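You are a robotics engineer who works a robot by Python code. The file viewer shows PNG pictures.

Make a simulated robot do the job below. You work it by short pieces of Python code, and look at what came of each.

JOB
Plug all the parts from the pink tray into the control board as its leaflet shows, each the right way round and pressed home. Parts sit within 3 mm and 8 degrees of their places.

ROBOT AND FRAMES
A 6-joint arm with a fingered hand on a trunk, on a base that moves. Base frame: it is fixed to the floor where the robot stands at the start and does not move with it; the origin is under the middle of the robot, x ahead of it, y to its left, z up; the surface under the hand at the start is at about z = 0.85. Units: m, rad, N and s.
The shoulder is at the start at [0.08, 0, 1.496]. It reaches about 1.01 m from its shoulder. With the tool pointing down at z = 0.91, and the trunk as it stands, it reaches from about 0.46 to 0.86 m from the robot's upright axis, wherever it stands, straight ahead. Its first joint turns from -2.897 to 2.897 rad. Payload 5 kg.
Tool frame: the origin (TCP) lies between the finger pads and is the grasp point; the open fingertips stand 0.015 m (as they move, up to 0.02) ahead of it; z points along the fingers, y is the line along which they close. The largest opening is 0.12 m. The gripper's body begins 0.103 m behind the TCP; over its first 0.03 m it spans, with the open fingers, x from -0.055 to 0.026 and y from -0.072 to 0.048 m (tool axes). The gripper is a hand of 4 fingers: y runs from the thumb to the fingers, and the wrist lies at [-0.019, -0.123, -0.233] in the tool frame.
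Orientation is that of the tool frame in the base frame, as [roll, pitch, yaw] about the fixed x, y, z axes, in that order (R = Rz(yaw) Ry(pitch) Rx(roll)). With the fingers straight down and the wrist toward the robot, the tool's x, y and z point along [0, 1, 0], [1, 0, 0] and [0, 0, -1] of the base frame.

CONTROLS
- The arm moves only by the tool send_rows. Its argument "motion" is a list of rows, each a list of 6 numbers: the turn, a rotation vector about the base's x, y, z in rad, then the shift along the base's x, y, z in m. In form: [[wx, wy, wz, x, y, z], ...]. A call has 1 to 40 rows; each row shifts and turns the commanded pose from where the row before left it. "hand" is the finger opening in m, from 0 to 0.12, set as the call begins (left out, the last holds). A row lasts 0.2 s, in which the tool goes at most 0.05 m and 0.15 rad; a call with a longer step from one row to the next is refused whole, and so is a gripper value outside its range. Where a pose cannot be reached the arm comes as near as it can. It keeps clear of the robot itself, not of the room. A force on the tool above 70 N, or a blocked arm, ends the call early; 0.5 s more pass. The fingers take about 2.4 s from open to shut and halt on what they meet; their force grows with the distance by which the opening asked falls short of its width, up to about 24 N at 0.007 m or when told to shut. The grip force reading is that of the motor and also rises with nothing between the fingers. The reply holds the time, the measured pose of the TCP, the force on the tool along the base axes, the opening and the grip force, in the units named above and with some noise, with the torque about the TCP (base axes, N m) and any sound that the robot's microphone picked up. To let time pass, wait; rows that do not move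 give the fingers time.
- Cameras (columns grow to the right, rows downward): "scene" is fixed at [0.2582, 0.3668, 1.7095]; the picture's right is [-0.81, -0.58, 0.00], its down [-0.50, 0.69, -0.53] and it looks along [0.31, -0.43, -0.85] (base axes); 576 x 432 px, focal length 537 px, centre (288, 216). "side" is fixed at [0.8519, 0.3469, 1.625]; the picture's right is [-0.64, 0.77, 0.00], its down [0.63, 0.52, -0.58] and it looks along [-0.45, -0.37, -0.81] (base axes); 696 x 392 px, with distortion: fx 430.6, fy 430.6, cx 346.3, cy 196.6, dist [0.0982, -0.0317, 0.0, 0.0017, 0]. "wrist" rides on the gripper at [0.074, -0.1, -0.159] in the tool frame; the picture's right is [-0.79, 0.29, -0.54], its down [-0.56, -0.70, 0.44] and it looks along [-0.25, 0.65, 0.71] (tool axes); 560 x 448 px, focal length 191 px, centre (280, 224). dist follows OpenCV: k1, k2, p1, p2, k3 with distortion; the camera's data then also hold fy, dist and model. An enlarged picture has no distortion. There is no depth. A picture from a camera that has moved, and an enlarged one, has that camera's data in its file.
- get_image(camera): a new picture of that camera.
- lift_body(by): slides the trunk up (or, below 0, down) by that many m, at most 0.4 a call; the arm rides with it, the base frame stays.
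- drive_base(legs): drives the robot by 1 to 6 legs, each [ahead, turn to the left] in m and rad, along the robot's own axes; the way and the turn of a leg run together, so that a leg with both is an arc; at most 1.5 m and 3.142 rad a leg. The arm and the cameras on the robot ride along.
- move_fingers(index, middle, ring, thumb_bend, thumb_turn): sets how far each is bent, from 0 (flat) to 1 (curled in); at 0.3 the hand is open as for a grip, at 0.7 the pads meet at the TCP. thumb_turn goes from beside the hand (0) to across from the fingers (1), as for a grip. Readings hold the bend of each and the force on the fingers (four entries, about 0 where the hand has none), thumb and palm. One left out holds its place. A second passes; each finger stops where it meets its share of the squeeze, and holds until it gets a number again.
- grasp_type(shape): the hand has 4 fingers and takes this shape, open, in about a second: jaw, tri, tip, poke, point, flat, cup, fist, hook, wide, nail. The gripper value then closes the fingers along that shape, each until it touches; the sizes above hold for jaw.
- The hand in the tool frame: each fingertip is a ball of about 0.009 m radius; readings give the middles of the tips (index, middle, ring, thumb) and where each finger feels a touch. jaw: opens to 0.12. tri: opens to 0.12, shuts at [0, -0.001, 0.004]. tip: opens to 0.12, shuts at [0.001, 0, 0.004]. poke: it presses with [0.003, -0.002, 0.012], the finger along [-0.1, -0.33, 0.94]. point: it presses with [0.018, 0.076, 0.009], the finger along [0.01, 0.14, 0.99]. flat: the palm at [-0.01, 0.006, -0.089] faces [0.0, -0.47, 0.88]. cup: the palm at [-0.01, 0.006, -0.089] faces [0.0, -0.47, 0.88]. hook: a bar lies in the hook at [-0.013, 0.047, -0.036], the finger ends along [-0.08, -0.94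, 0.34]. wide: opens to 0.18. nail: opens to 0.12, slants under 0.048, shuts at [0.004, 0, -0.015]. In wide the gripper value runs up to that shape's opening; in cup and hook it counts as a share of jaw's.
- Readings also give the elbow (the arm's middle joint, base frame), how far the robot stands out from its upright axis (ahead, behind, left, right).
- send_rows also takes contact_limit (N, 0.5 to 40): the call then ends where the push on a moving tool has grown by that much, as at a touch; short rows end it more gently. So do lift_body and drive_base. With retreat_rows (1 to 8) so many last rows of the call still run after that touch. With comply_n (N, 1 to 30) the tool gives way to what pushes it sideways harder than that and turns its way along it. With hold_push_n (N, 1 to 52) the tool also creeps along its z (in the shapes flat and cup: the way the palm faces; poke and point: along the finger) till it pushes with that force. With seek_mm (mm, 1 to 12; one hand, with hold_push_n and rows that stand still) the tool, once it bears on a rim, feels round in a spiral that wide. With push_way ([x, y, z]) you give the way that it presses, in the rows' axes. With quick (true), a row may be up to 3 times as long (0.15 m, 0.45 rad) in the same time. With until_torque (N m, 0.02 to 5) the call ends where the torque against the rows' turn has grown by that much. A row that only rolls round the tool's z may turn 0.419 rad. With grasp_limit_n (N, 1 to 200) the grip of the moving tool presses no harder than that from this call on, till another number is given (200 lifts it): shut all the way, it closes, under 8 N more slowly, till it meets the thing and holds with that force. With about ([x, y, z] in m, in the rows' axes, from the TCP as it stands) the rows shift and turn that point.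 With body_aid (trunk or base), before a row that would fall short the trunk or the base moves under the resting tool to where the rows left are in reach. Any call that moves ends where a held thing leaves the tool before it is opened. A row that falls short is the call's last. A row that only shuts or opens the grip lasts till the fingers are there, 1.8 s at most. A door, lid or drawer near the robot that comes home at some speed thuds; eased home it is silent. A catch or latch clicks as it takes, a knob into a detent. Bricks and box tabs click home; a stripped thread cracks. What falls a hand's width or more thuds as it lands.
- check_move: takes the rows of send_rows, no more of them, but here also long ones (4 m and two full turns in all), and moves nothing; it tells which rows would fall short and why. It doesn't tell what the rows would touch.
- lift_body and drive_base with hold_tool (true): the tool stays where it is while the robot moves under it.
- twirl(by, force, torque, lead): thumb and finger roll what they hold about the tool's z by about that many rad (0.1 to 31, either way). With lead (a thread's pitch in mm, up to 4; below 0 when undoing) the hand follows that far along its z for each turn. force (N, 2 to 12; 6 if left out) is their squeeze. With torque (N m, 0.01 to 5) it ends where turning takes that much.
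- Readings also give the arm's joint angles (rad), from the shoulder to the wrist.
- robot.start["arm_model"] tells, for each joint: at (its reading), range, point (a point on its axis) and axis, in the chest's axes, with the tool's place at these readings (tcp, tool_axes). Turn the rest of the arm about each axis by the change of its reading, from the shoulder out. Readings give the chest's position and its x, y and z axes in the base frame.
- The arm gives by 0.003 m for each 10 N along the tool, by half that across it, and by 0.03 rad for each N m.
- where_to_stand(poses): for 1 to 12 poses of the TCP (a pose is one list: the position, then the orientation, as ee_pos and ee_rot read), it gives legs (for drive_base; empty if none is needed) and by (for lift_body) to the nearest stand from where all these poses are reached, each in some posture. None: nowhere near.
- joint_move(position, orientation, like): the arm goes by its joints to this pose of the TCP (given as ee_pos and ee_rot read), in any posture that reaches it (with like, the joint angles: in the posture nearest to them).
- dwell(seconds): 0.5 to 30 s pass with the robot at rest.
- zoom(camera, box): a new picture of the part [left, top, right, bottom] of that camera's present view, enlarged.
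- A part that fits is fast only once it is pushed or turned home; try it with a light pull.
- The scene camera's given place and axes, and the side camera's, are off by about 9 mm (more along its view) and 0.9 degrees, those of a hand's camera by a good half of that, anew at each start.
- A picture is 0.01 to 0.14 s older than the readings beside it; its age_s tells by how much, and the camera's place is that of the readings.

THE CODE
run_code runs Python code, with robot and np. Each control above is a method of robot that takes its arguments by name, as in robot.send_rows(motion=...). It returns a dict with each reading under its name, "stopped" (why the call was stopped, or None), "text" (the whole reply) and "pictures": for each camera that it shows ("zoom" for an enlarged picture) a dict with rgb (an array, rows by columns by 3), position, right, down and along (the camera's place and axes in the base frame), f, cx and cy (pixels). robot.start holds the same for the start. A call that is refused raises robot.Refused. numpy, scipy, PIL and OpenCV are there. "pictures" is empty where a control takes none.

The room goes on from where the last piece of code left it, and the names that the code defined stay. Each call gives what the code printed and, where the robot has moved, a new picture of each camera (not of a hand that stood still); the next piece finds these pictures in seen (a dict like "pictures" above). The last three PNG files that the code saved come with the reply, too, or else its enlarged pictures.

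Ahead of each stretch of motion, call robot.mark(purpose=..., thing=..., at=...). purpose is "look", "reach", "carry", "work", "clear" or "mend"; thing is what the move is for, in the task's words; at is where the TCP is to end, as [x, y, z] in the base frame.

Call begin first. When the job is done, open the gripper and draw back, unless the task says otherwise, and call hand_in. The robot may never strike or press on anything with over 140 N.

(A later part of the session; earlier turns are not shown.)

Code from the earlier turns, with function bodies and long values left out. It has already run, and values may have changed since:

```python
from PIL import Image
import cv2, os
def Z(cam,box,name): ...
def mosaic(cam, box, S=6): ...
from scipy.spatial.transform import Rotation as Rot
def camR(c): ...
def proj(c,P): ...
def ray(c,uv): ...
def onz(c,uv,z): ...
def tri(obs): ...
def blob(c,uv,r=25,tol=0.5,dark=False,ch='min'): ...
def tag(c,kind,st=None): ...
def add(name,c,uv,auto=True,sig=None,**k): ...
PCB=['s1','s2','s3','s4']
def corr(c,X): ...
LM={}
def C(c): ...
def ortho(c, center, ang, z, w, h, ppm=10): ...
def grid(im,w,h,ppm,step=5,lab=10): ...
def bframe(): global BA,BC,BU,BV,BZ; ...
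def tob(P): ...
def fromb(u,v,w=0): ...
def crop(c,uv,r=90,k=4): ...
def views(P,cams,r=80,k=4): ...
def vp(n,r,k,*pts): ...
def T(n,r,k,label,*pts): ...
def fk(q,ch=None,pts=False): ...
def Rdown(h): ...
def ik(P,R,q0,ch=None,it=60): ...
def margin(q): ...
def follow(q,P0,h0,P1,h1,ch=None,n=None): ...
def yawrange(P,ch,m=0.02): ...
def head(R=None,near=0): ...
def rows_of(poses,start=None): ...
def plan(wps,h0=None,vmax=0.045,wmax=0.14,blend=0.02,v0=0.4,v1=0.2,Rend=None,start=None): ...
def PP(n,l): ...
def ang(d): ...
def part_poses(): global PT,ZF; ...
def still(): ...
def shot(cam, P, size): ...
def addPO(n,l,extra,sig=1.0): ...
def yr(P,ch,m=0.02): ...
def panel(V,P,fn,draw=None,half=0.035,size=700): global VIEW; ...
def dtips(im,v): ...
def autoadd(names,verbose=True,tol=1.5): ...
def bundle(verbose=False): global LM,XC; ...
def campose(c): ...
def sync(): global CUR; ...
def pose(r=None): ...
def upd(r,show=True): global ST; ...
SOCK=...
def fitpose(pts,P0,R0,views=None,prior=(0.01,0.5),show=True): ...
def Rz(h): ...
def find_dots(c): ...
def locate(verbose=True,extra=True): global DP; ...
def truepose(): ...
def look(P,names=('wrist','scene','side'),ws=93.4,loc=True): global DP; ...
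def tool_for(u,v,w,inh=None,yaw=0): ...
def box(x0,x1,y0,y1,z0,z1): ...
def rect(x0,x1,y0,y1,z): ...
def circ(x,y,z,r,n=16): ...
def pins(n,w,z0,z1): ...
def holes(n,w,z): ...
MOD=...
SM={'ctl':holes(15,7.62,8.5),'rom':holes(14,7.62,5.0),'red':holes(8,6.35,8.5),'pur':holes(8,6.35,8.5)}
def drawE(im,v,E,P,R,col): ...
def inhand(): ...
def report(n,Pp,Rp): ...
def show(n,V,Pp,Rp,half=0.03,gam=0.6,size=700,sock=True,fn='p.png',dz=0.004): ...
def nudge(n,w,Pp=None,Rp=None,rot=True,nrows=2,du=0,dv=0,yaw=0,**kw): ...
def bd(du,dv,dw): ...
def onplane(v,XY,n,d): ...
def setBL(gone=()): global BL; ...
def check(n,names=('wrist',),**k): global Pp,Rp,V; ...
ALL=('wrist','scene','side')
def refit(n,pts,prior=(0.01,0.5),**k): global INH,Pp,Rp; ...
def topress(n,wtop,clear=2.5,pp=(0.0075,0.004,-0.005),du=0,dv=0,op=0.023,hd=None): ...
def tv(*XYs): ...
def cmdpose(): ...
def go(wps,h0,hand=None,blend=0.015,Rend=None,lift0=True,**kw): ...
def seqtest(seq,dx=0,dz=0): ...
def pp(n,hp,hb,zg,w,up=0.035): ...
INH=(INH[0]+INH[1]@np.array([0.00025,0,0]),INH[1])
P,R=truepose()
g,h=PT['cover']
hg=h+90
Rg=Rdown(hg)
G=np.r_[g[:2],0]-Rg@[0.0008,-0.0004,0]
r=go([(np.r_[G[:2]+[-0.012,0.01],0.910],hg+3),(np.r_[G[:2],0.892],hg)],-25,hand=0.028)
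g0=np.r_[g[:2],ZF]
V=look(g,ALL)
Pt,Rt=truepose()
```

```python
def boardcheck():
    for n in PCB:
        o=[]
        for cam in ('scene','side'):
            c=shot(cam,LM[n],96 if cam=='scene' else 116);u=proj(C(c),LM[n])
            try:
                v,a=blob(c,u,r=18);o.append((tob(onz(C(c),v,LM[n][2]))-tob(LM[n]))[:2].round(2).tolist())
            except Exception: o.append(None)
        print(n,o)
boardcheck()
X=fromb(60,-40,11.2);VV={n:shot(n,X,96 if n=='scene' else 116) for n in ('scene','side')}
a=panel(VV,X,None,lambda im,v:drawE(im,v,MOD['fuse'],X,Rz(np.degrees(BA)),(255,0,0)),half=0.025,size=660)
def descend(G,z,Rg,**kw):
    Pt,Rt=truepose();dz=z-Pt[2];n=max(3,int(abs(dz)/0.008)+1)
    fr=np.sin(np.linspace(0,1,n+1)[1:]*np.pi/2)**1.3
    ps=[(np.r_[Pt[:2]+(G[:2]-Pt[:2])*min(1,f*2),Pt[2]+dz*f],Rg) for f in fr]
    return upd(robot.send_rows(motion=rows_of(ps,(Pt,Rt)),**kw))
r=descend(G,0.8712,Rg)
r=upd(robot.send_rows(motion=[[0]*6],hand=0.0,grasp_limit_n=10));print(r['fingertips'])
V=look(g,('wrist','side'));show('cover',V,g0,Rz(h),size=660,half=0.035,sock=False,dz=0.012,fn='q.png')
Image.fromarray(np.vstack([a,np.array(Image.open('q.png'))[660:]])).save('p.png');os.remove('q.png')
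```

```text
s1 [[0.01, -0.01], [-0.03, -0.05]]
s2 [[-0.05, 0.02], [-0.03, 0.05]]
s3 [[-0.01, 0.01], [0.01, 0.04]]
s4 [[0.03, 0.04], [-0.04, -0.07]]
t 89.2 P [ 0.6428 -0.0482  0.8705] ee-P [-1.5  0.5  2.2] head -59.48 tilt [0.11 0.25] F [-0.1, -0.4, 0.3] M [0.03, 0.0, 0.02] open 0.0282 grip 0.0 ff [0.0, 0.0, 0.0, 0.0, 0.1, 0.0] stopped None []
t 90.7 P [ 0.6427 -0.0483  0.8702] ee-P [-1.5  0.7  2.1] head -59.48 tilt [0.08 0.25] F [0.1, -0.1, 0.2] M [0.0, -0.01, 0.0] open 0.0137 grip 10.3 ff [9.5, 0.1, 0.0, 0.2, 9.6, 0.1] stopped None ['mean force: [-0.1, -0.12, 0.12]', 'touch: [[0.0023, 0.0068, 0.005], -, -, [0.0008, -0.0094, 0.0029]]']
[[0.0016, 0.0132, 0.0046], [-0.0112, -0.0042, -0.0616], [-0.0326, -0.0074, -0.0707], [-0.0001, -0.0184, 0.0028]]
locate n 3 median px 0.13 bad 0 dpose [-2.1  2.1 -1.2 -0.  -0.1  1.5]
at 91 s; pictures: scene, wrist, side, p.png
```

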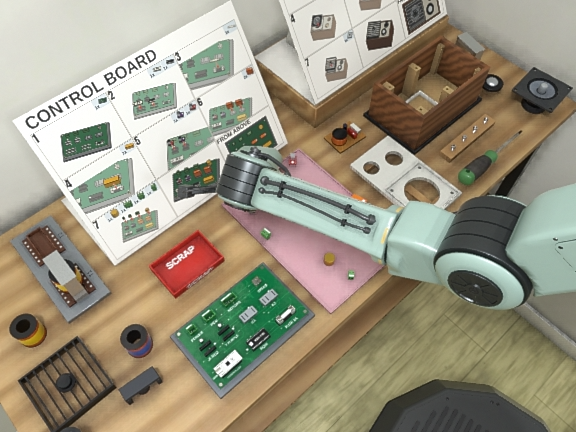

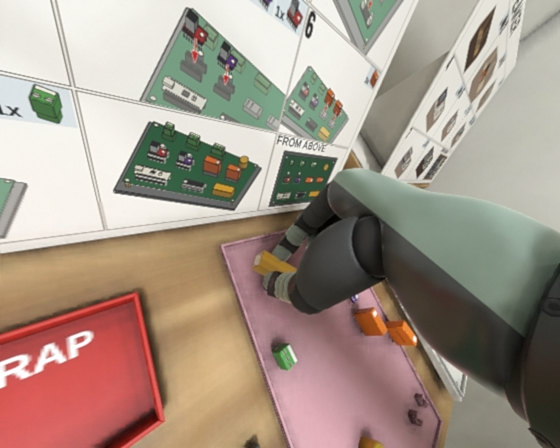

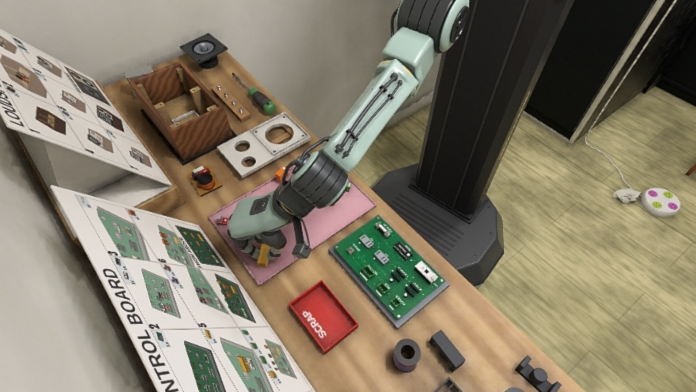

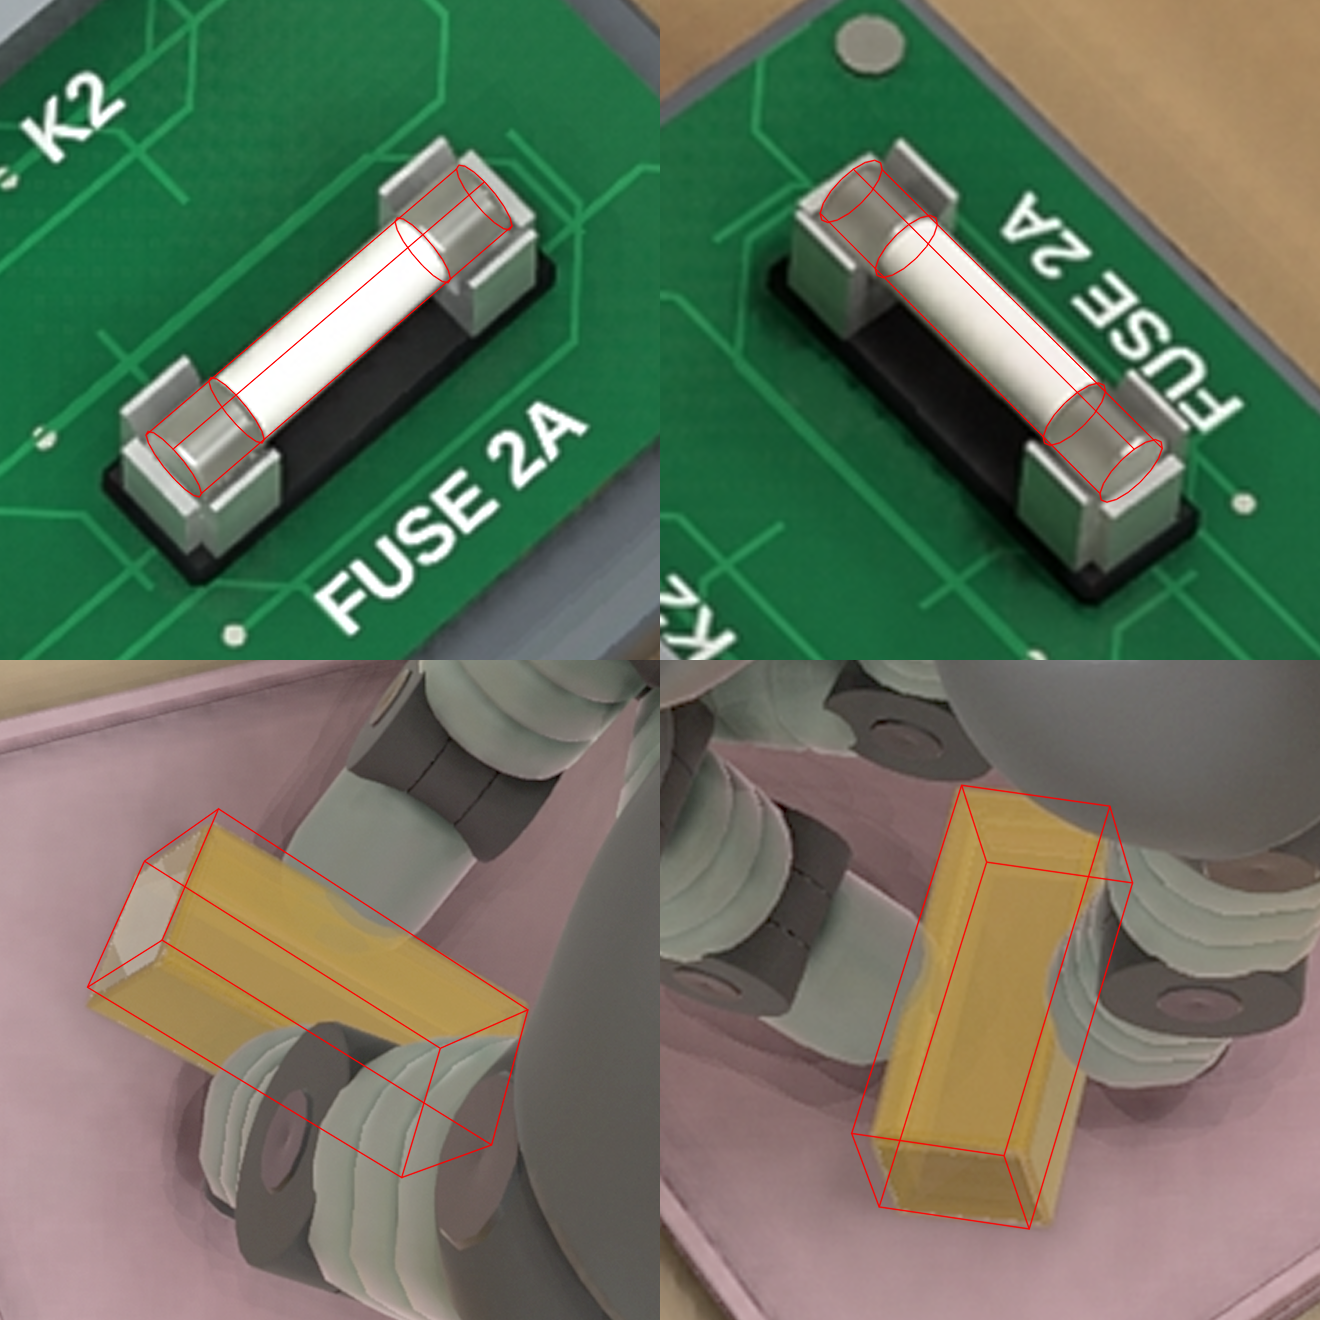

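```python
import inspect
locate()
Pt,Rt=truepose()
Pp=g0+Rt@np.array([0,-0.002,0]);Pp[2]=ZF;Rp=Rz(h)
INH=(Rt.T@(Pp-Pt),Rt.T@Rp);print(INH[0]*1000, Pt)
check('cover',ALL,half=0.035,dz=0.008,sock=False)
```

```text
locate n 3 median px 0.13 bad 0 dpose [-2.1  2.1 -1.2 -0.  -0.1  1.5]
[ 0.5448 -2.0723 18.4666] [ 0.6427 -0.0484  0.8716]
locate n 3 median px 0.13 bad 0 dpose [-2.   2.1 -1.2 -0.  -0.1  1.5]
cover du,dv,w (mm) [108.96 215.15 -18.13] roll,pitch,yaw [ -0.   -0.  -47.9]
at 91 s; pictures: p.png
```

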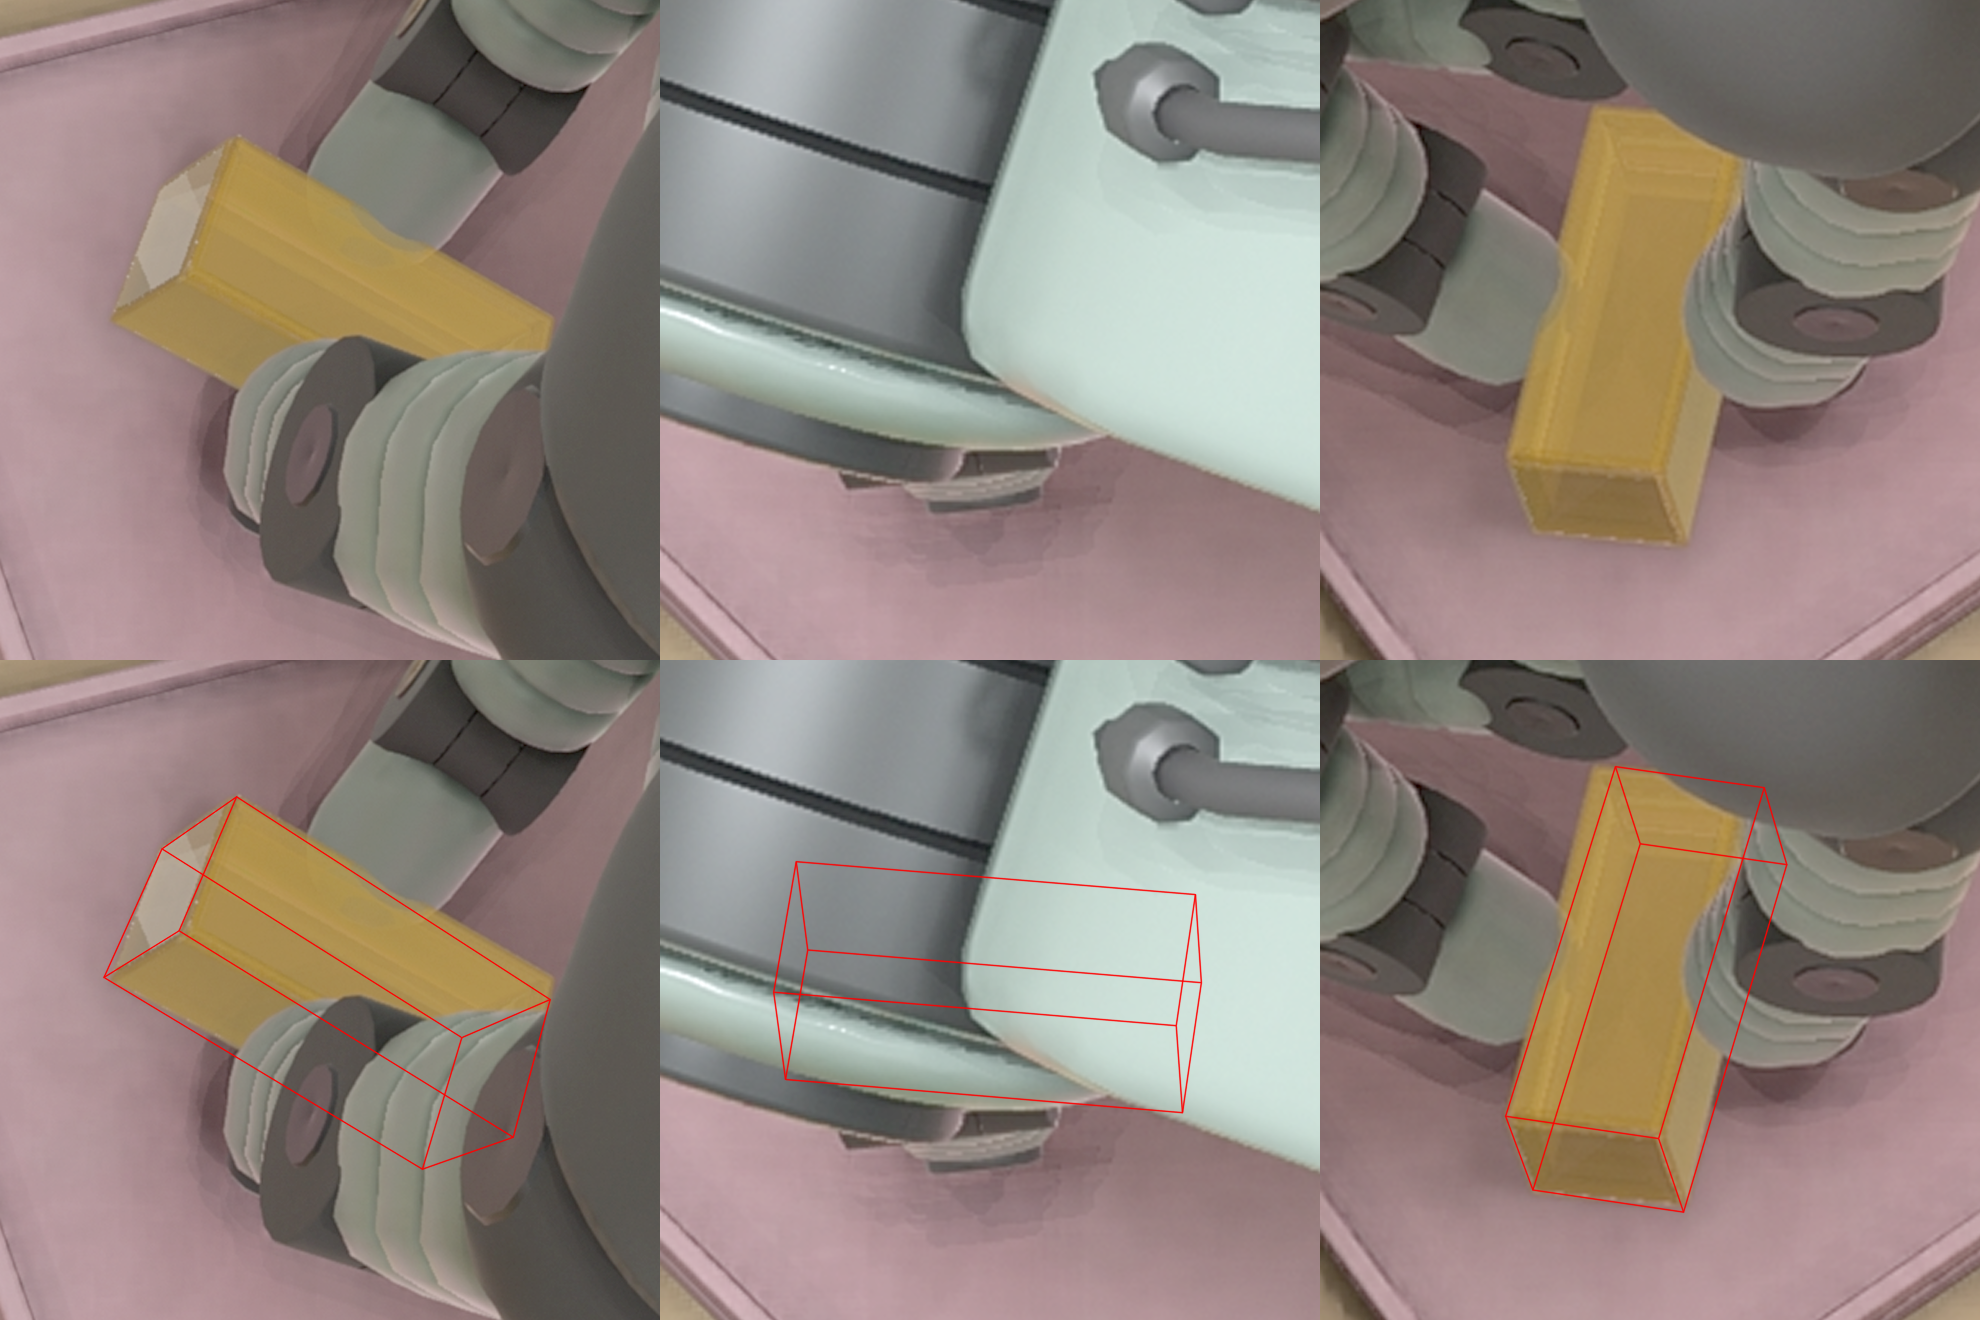

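```python
refit('cover',[((-21.3,8.3,17),(1510,458)),((-21.3,-8.3,17),(1661,473)),((-21.3,8.3,0),(1535,537)),((-21.3,-8.3,0),(1688,546)),((21.3,8.3,17),(1593,106)),
 ((-21.3,8.3,17),(236,137)),((-21.3,-8.3,17),(181,273)),((-21.3,-8.3,0),(112,318)),((-21.3,8.3,0),(160,187)),((21.3,8.3,17),(554,319))],half=0.035,dz=0.008,sock=False)
print(Rot.from_matrix(INH[1]).as_euler('xyz',degrees=True))
```

```text
fit P [ 0.6427 -0.047   0.8539] rpy [   0.2    0.  -146.1] res [-3, 1, 2, 0, -1, -4, -1, 1, 1, 0, -2, -2, 3, 2, -4, 3, -1, 0, 0, -1]
cover du,dv,w (mm) [109.5  215.85 -17.42] roll,pitch,yaw [  0.2   0.  -44.5]
INH [ 0.7067 -1.205  17.7501]
[-179.7171    0.0146  176.5116]
at 91 s; pictures: p.png
```

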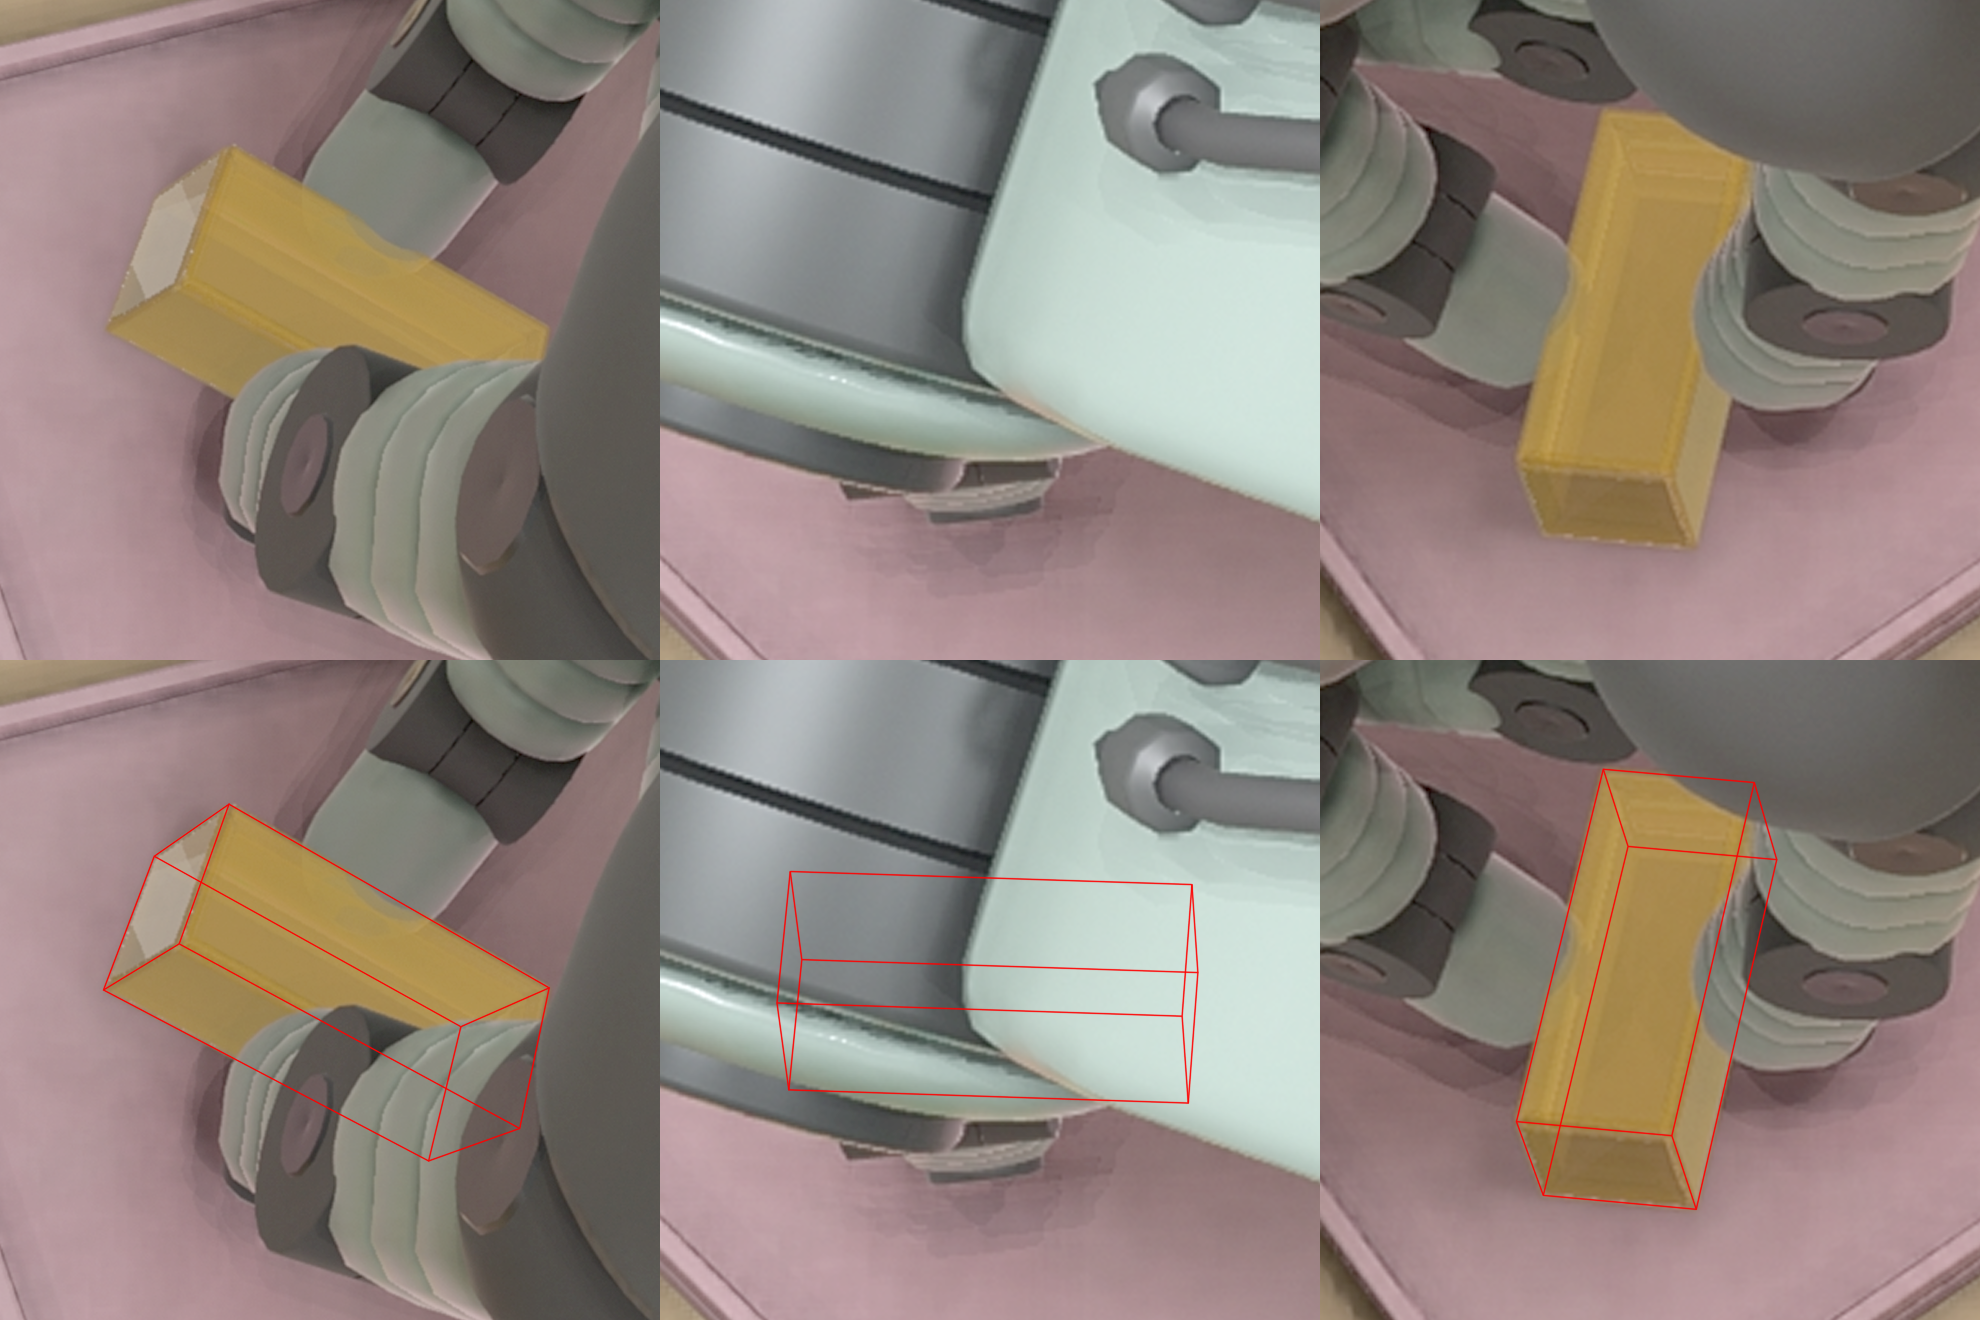

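```python
G,Rg=tool_for(*SOCK['cover'],19.0)
hg=head(Rg,near=-11.5);print(G,hg)
robot.mark(purpose='carry',thing='fuse cover',at=(G-[0,0,0.019]).tolist())
Pt,Rt=truepose()
go([(Pt+[0,0,0.055],-59.5),(G+[0,0,0.018],hg),(G,hg)],-59.5,blend=0.025,Rend=Rg)
check('cover',ALL,half=0.035,dz=0.0)
```

```text
[0.4542 0.1026 0.908 ] -15.055437239435378
10 rows every row is in reach
t 93.1 P [0.4531 0.1025 0.9081] ee-P [-0.2  0.   0.9] head -15.03 tilt [-0.1  -0.02] F [0.1, 0.3, -0.3] M [-0.01, 0.02, 0.06] open 0.013 grip 9.7 ff [9.1, 0.0, 0.0, 0.1, 8.9, 0.0] stopped None ['touch: [[0.0018, 0.0071, 0.0048], -, -, [-0.0001, -0.0095, 0.0028]]']
locate n 24 median px 0.12 bad 0 dpose [-1.3  0.7  0.4  0.9 -0.1  0.7]
cover du,dv,w (mm) [ 0.34 -0.16 19.78] roll,pitch,yaw [ 0.2 -0.1  0. ]
at 93 s; pictures: scene, wrist, side, p.png
```

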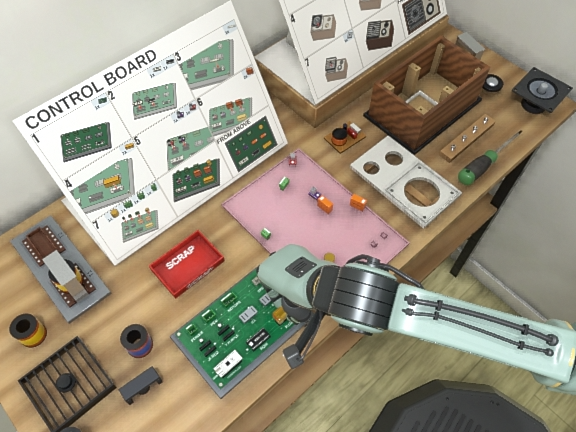

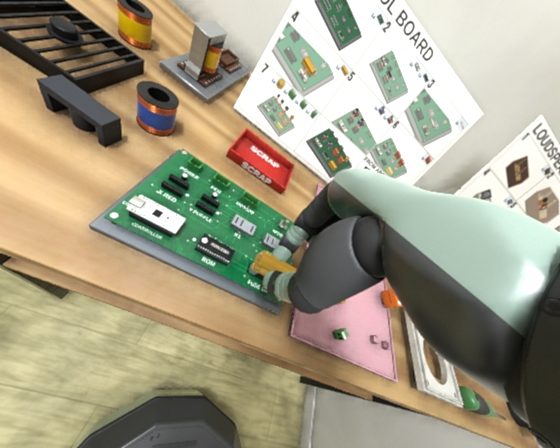

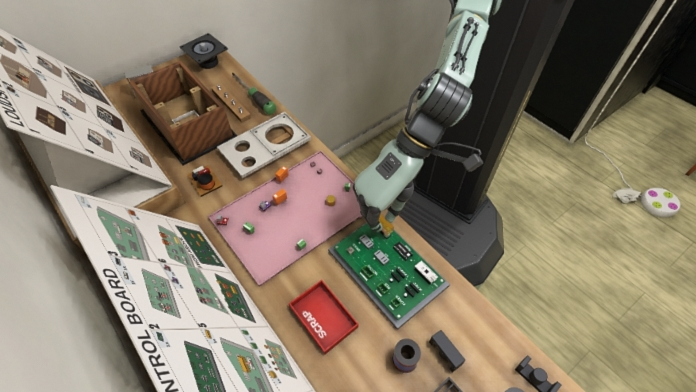

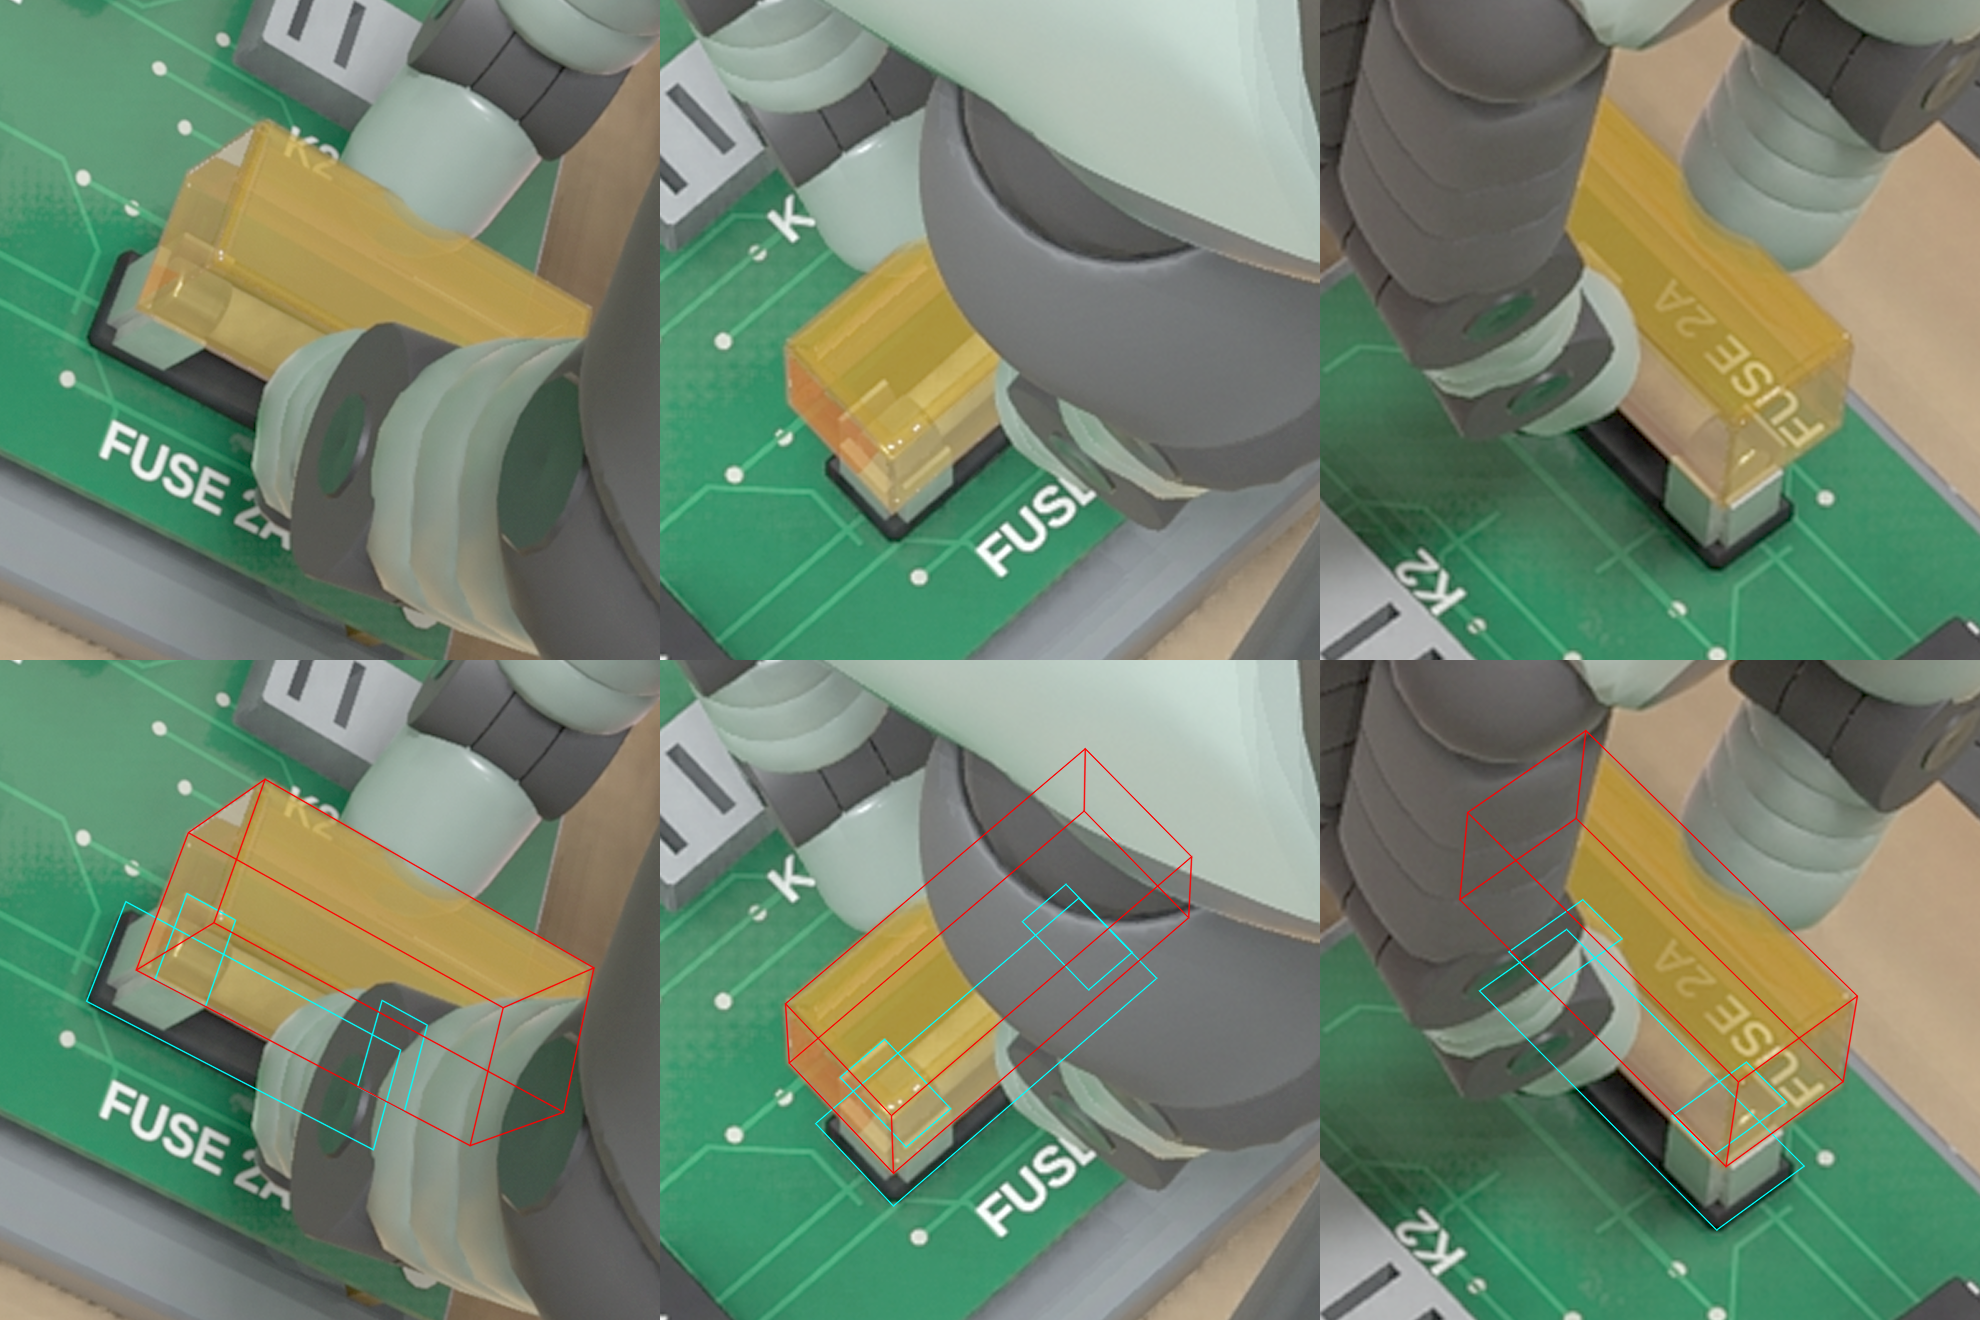

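```python
robot.mark(purpose='work',thing='fuse cover',at=(G-[0,0,0.019]).tolist())
upd(robot.send_rows(motion=[bd(-0.3,0.15,-4),bd(0,0,-5),bd(0,0,-4),bd(0,0,-3),bd(0,0,-2),bd(0,0,-2),bd(0,0,-2),bd(0,0,-1.5)],contact_limit=13,grasp_limit_n=13))
check('cover',ALL,half=0.035,dz=0.006)
```

```text
t 94.9 P [0.454  0.1043 0.8894] ee-P [-0.8 -2.5  0.9] head -15.14 tilt [0.1  0.16] F [-1.8, -0.2, 8.6] M [0.01, 0.0, -0.02] open 0.0125 grip 12.6 ff [11.8, 0.0, 0.0, 0.1, 14.2, 0.0] stopped None ['touch: [[0.0021, 0.0062, 0.0053], -, -, [0.0001, -0.0091, 0.0033]]', 'heard: snap']
locate n 27 median px 0.17 bad 1 dpose [-2.2  0.2  2.2  0.1 -1.8 -0.4]
cover du,dv,w (mm) [ 0.03  0.08 -0.1 ] roll,pitch,yaw [0.4 0.  0. ]
at 95 s; pictures: scene, wrist, side, p.png
```

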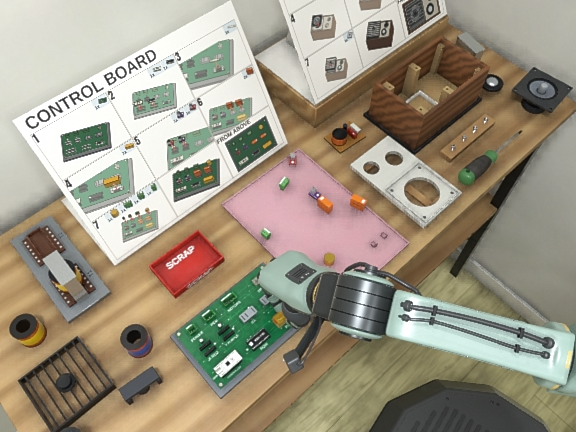

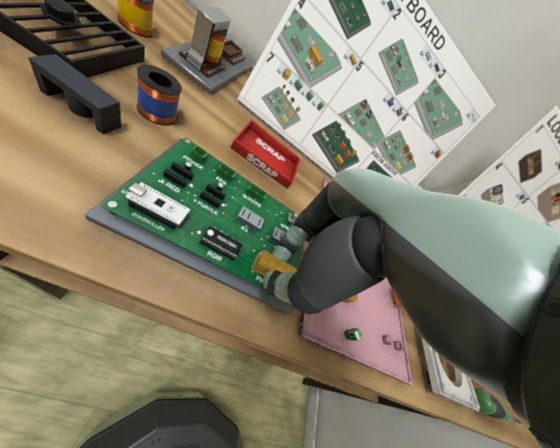

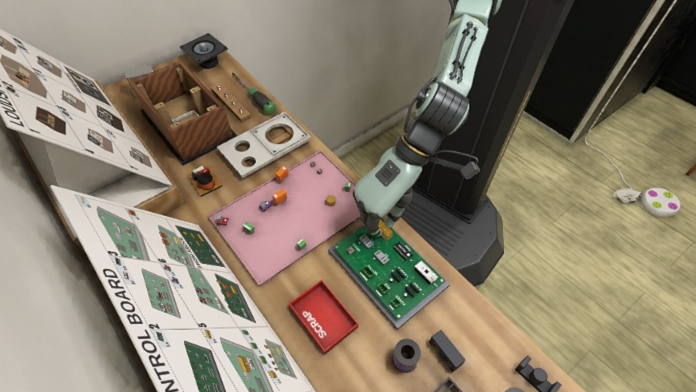

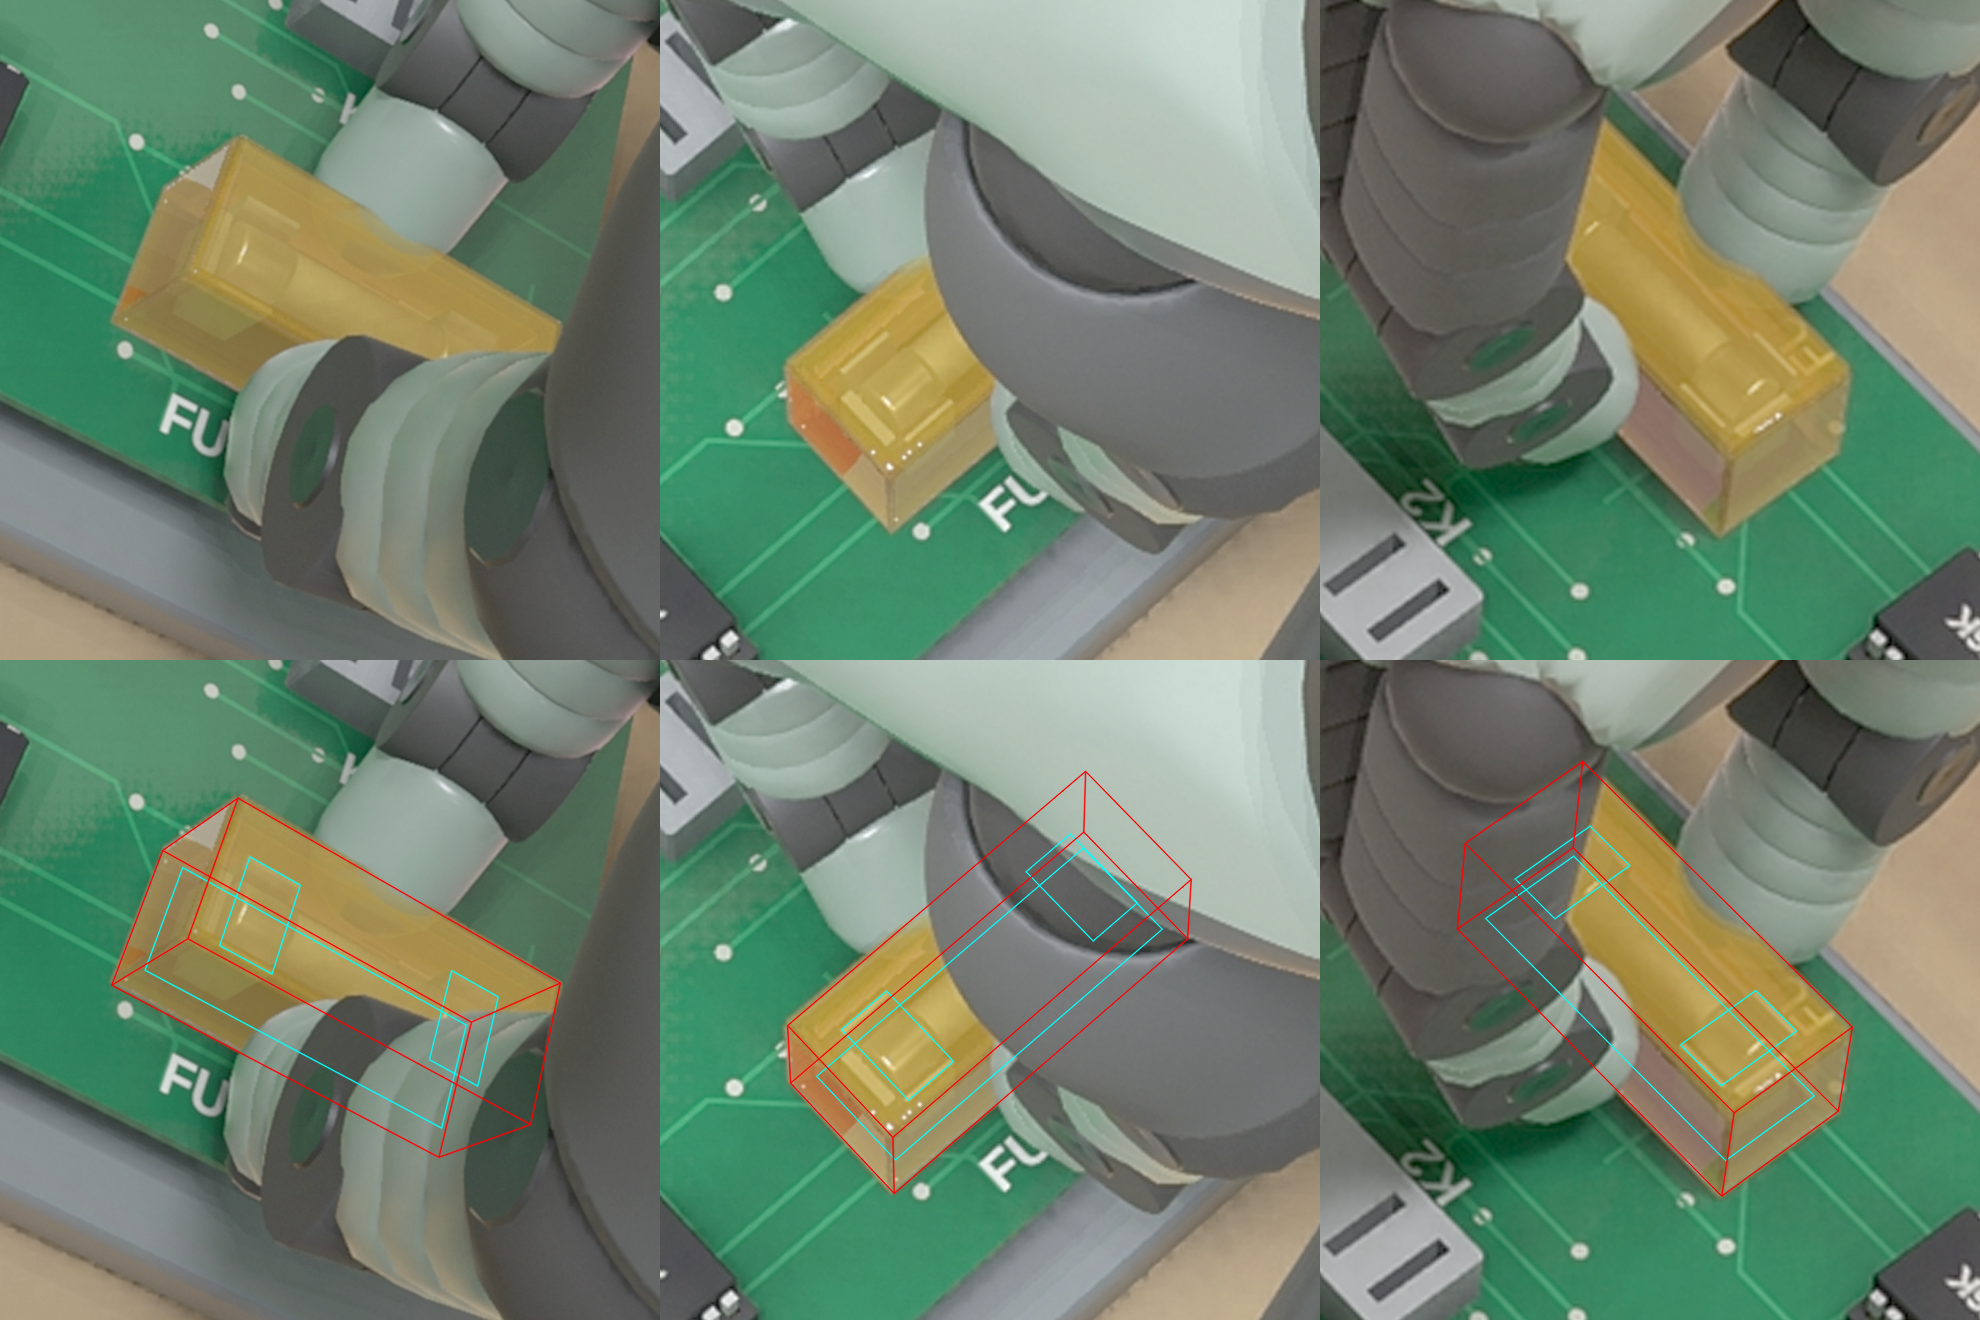

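```python
a=robot.zoom(camera='scene',box=[330,190,426,262])['pictures']['zoom']['rgb']
b=robot.zoom(camera='side',box=[270,140,386,205])['pictures']['zoom']['rgb']
c=robot.zoom(camera='wrist',box=[320,300,420,380])['pictures']['zoom']['rgb']
ims=[cv2.resize(x,(int(x.shape[1]*500/x.shape[0]),500)) for x in (a,b,c)]
Image.fromarray(np.hstack(ims)[:,:2000]).save('t1.png')
a=robot.zoom(camera='scene',box=[150,60,310,180])['pictures']['zoom']['rgb']
b=robot.zoom(camera='scene',box=[60,130,220,250])['pictures']['zoom']['rgb']
Image.fromarray(np.hstack([cv2.resize(x,None,fx=1.7,fy=1.7,interpolation=cv2.INTER_CUBIC) for x in (a,b)])).save('t2.png')
print(PT)
```

```text
{'ctl': (array([ 0.5253, -0.0662,  0.8627]), np.float64(101.43158330387065)), 'rom': (array([ 0.5188, -0.0077,  0.8609]), np.float64(70.55782920143668)), 'cover': (array([ 0.6431, -0.048 ,  0.8703]), np.float64(-149.48241642299809)), 'red': (array([ 0.6403, -0.1748,  0.8629]), np.float64(125.33977953109294)), 'pur': (array([ 0.5577, -0.1342,  0.8628]), np.float64(176.98319570008056)), 'rel1': (array([ 0.5246, -0.1199,  0.8836]), np.float64(-7.268748222612851)), 'rel2': (array([ 0.4769, -0.1605,  0.8831]), np.float64(-175.40461330423145)), 'knob': (array([ 0.4566, -0.033 ,  0.8688]), -101.5), 'p4': (array([ 0.6181, -0.1169,  0.8733]), np.float64(-85.34080656572318)), 'p3': (array([ 0.5785, -0.005 ,  0.8732]), np.float64(-186.18678221490313)), 'p2': (array([ 0.4073, -0.0276,  0.873 ]), np.float64(31.326249014437465))}
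at 95 s; pictures: t1.png, t2.png
```

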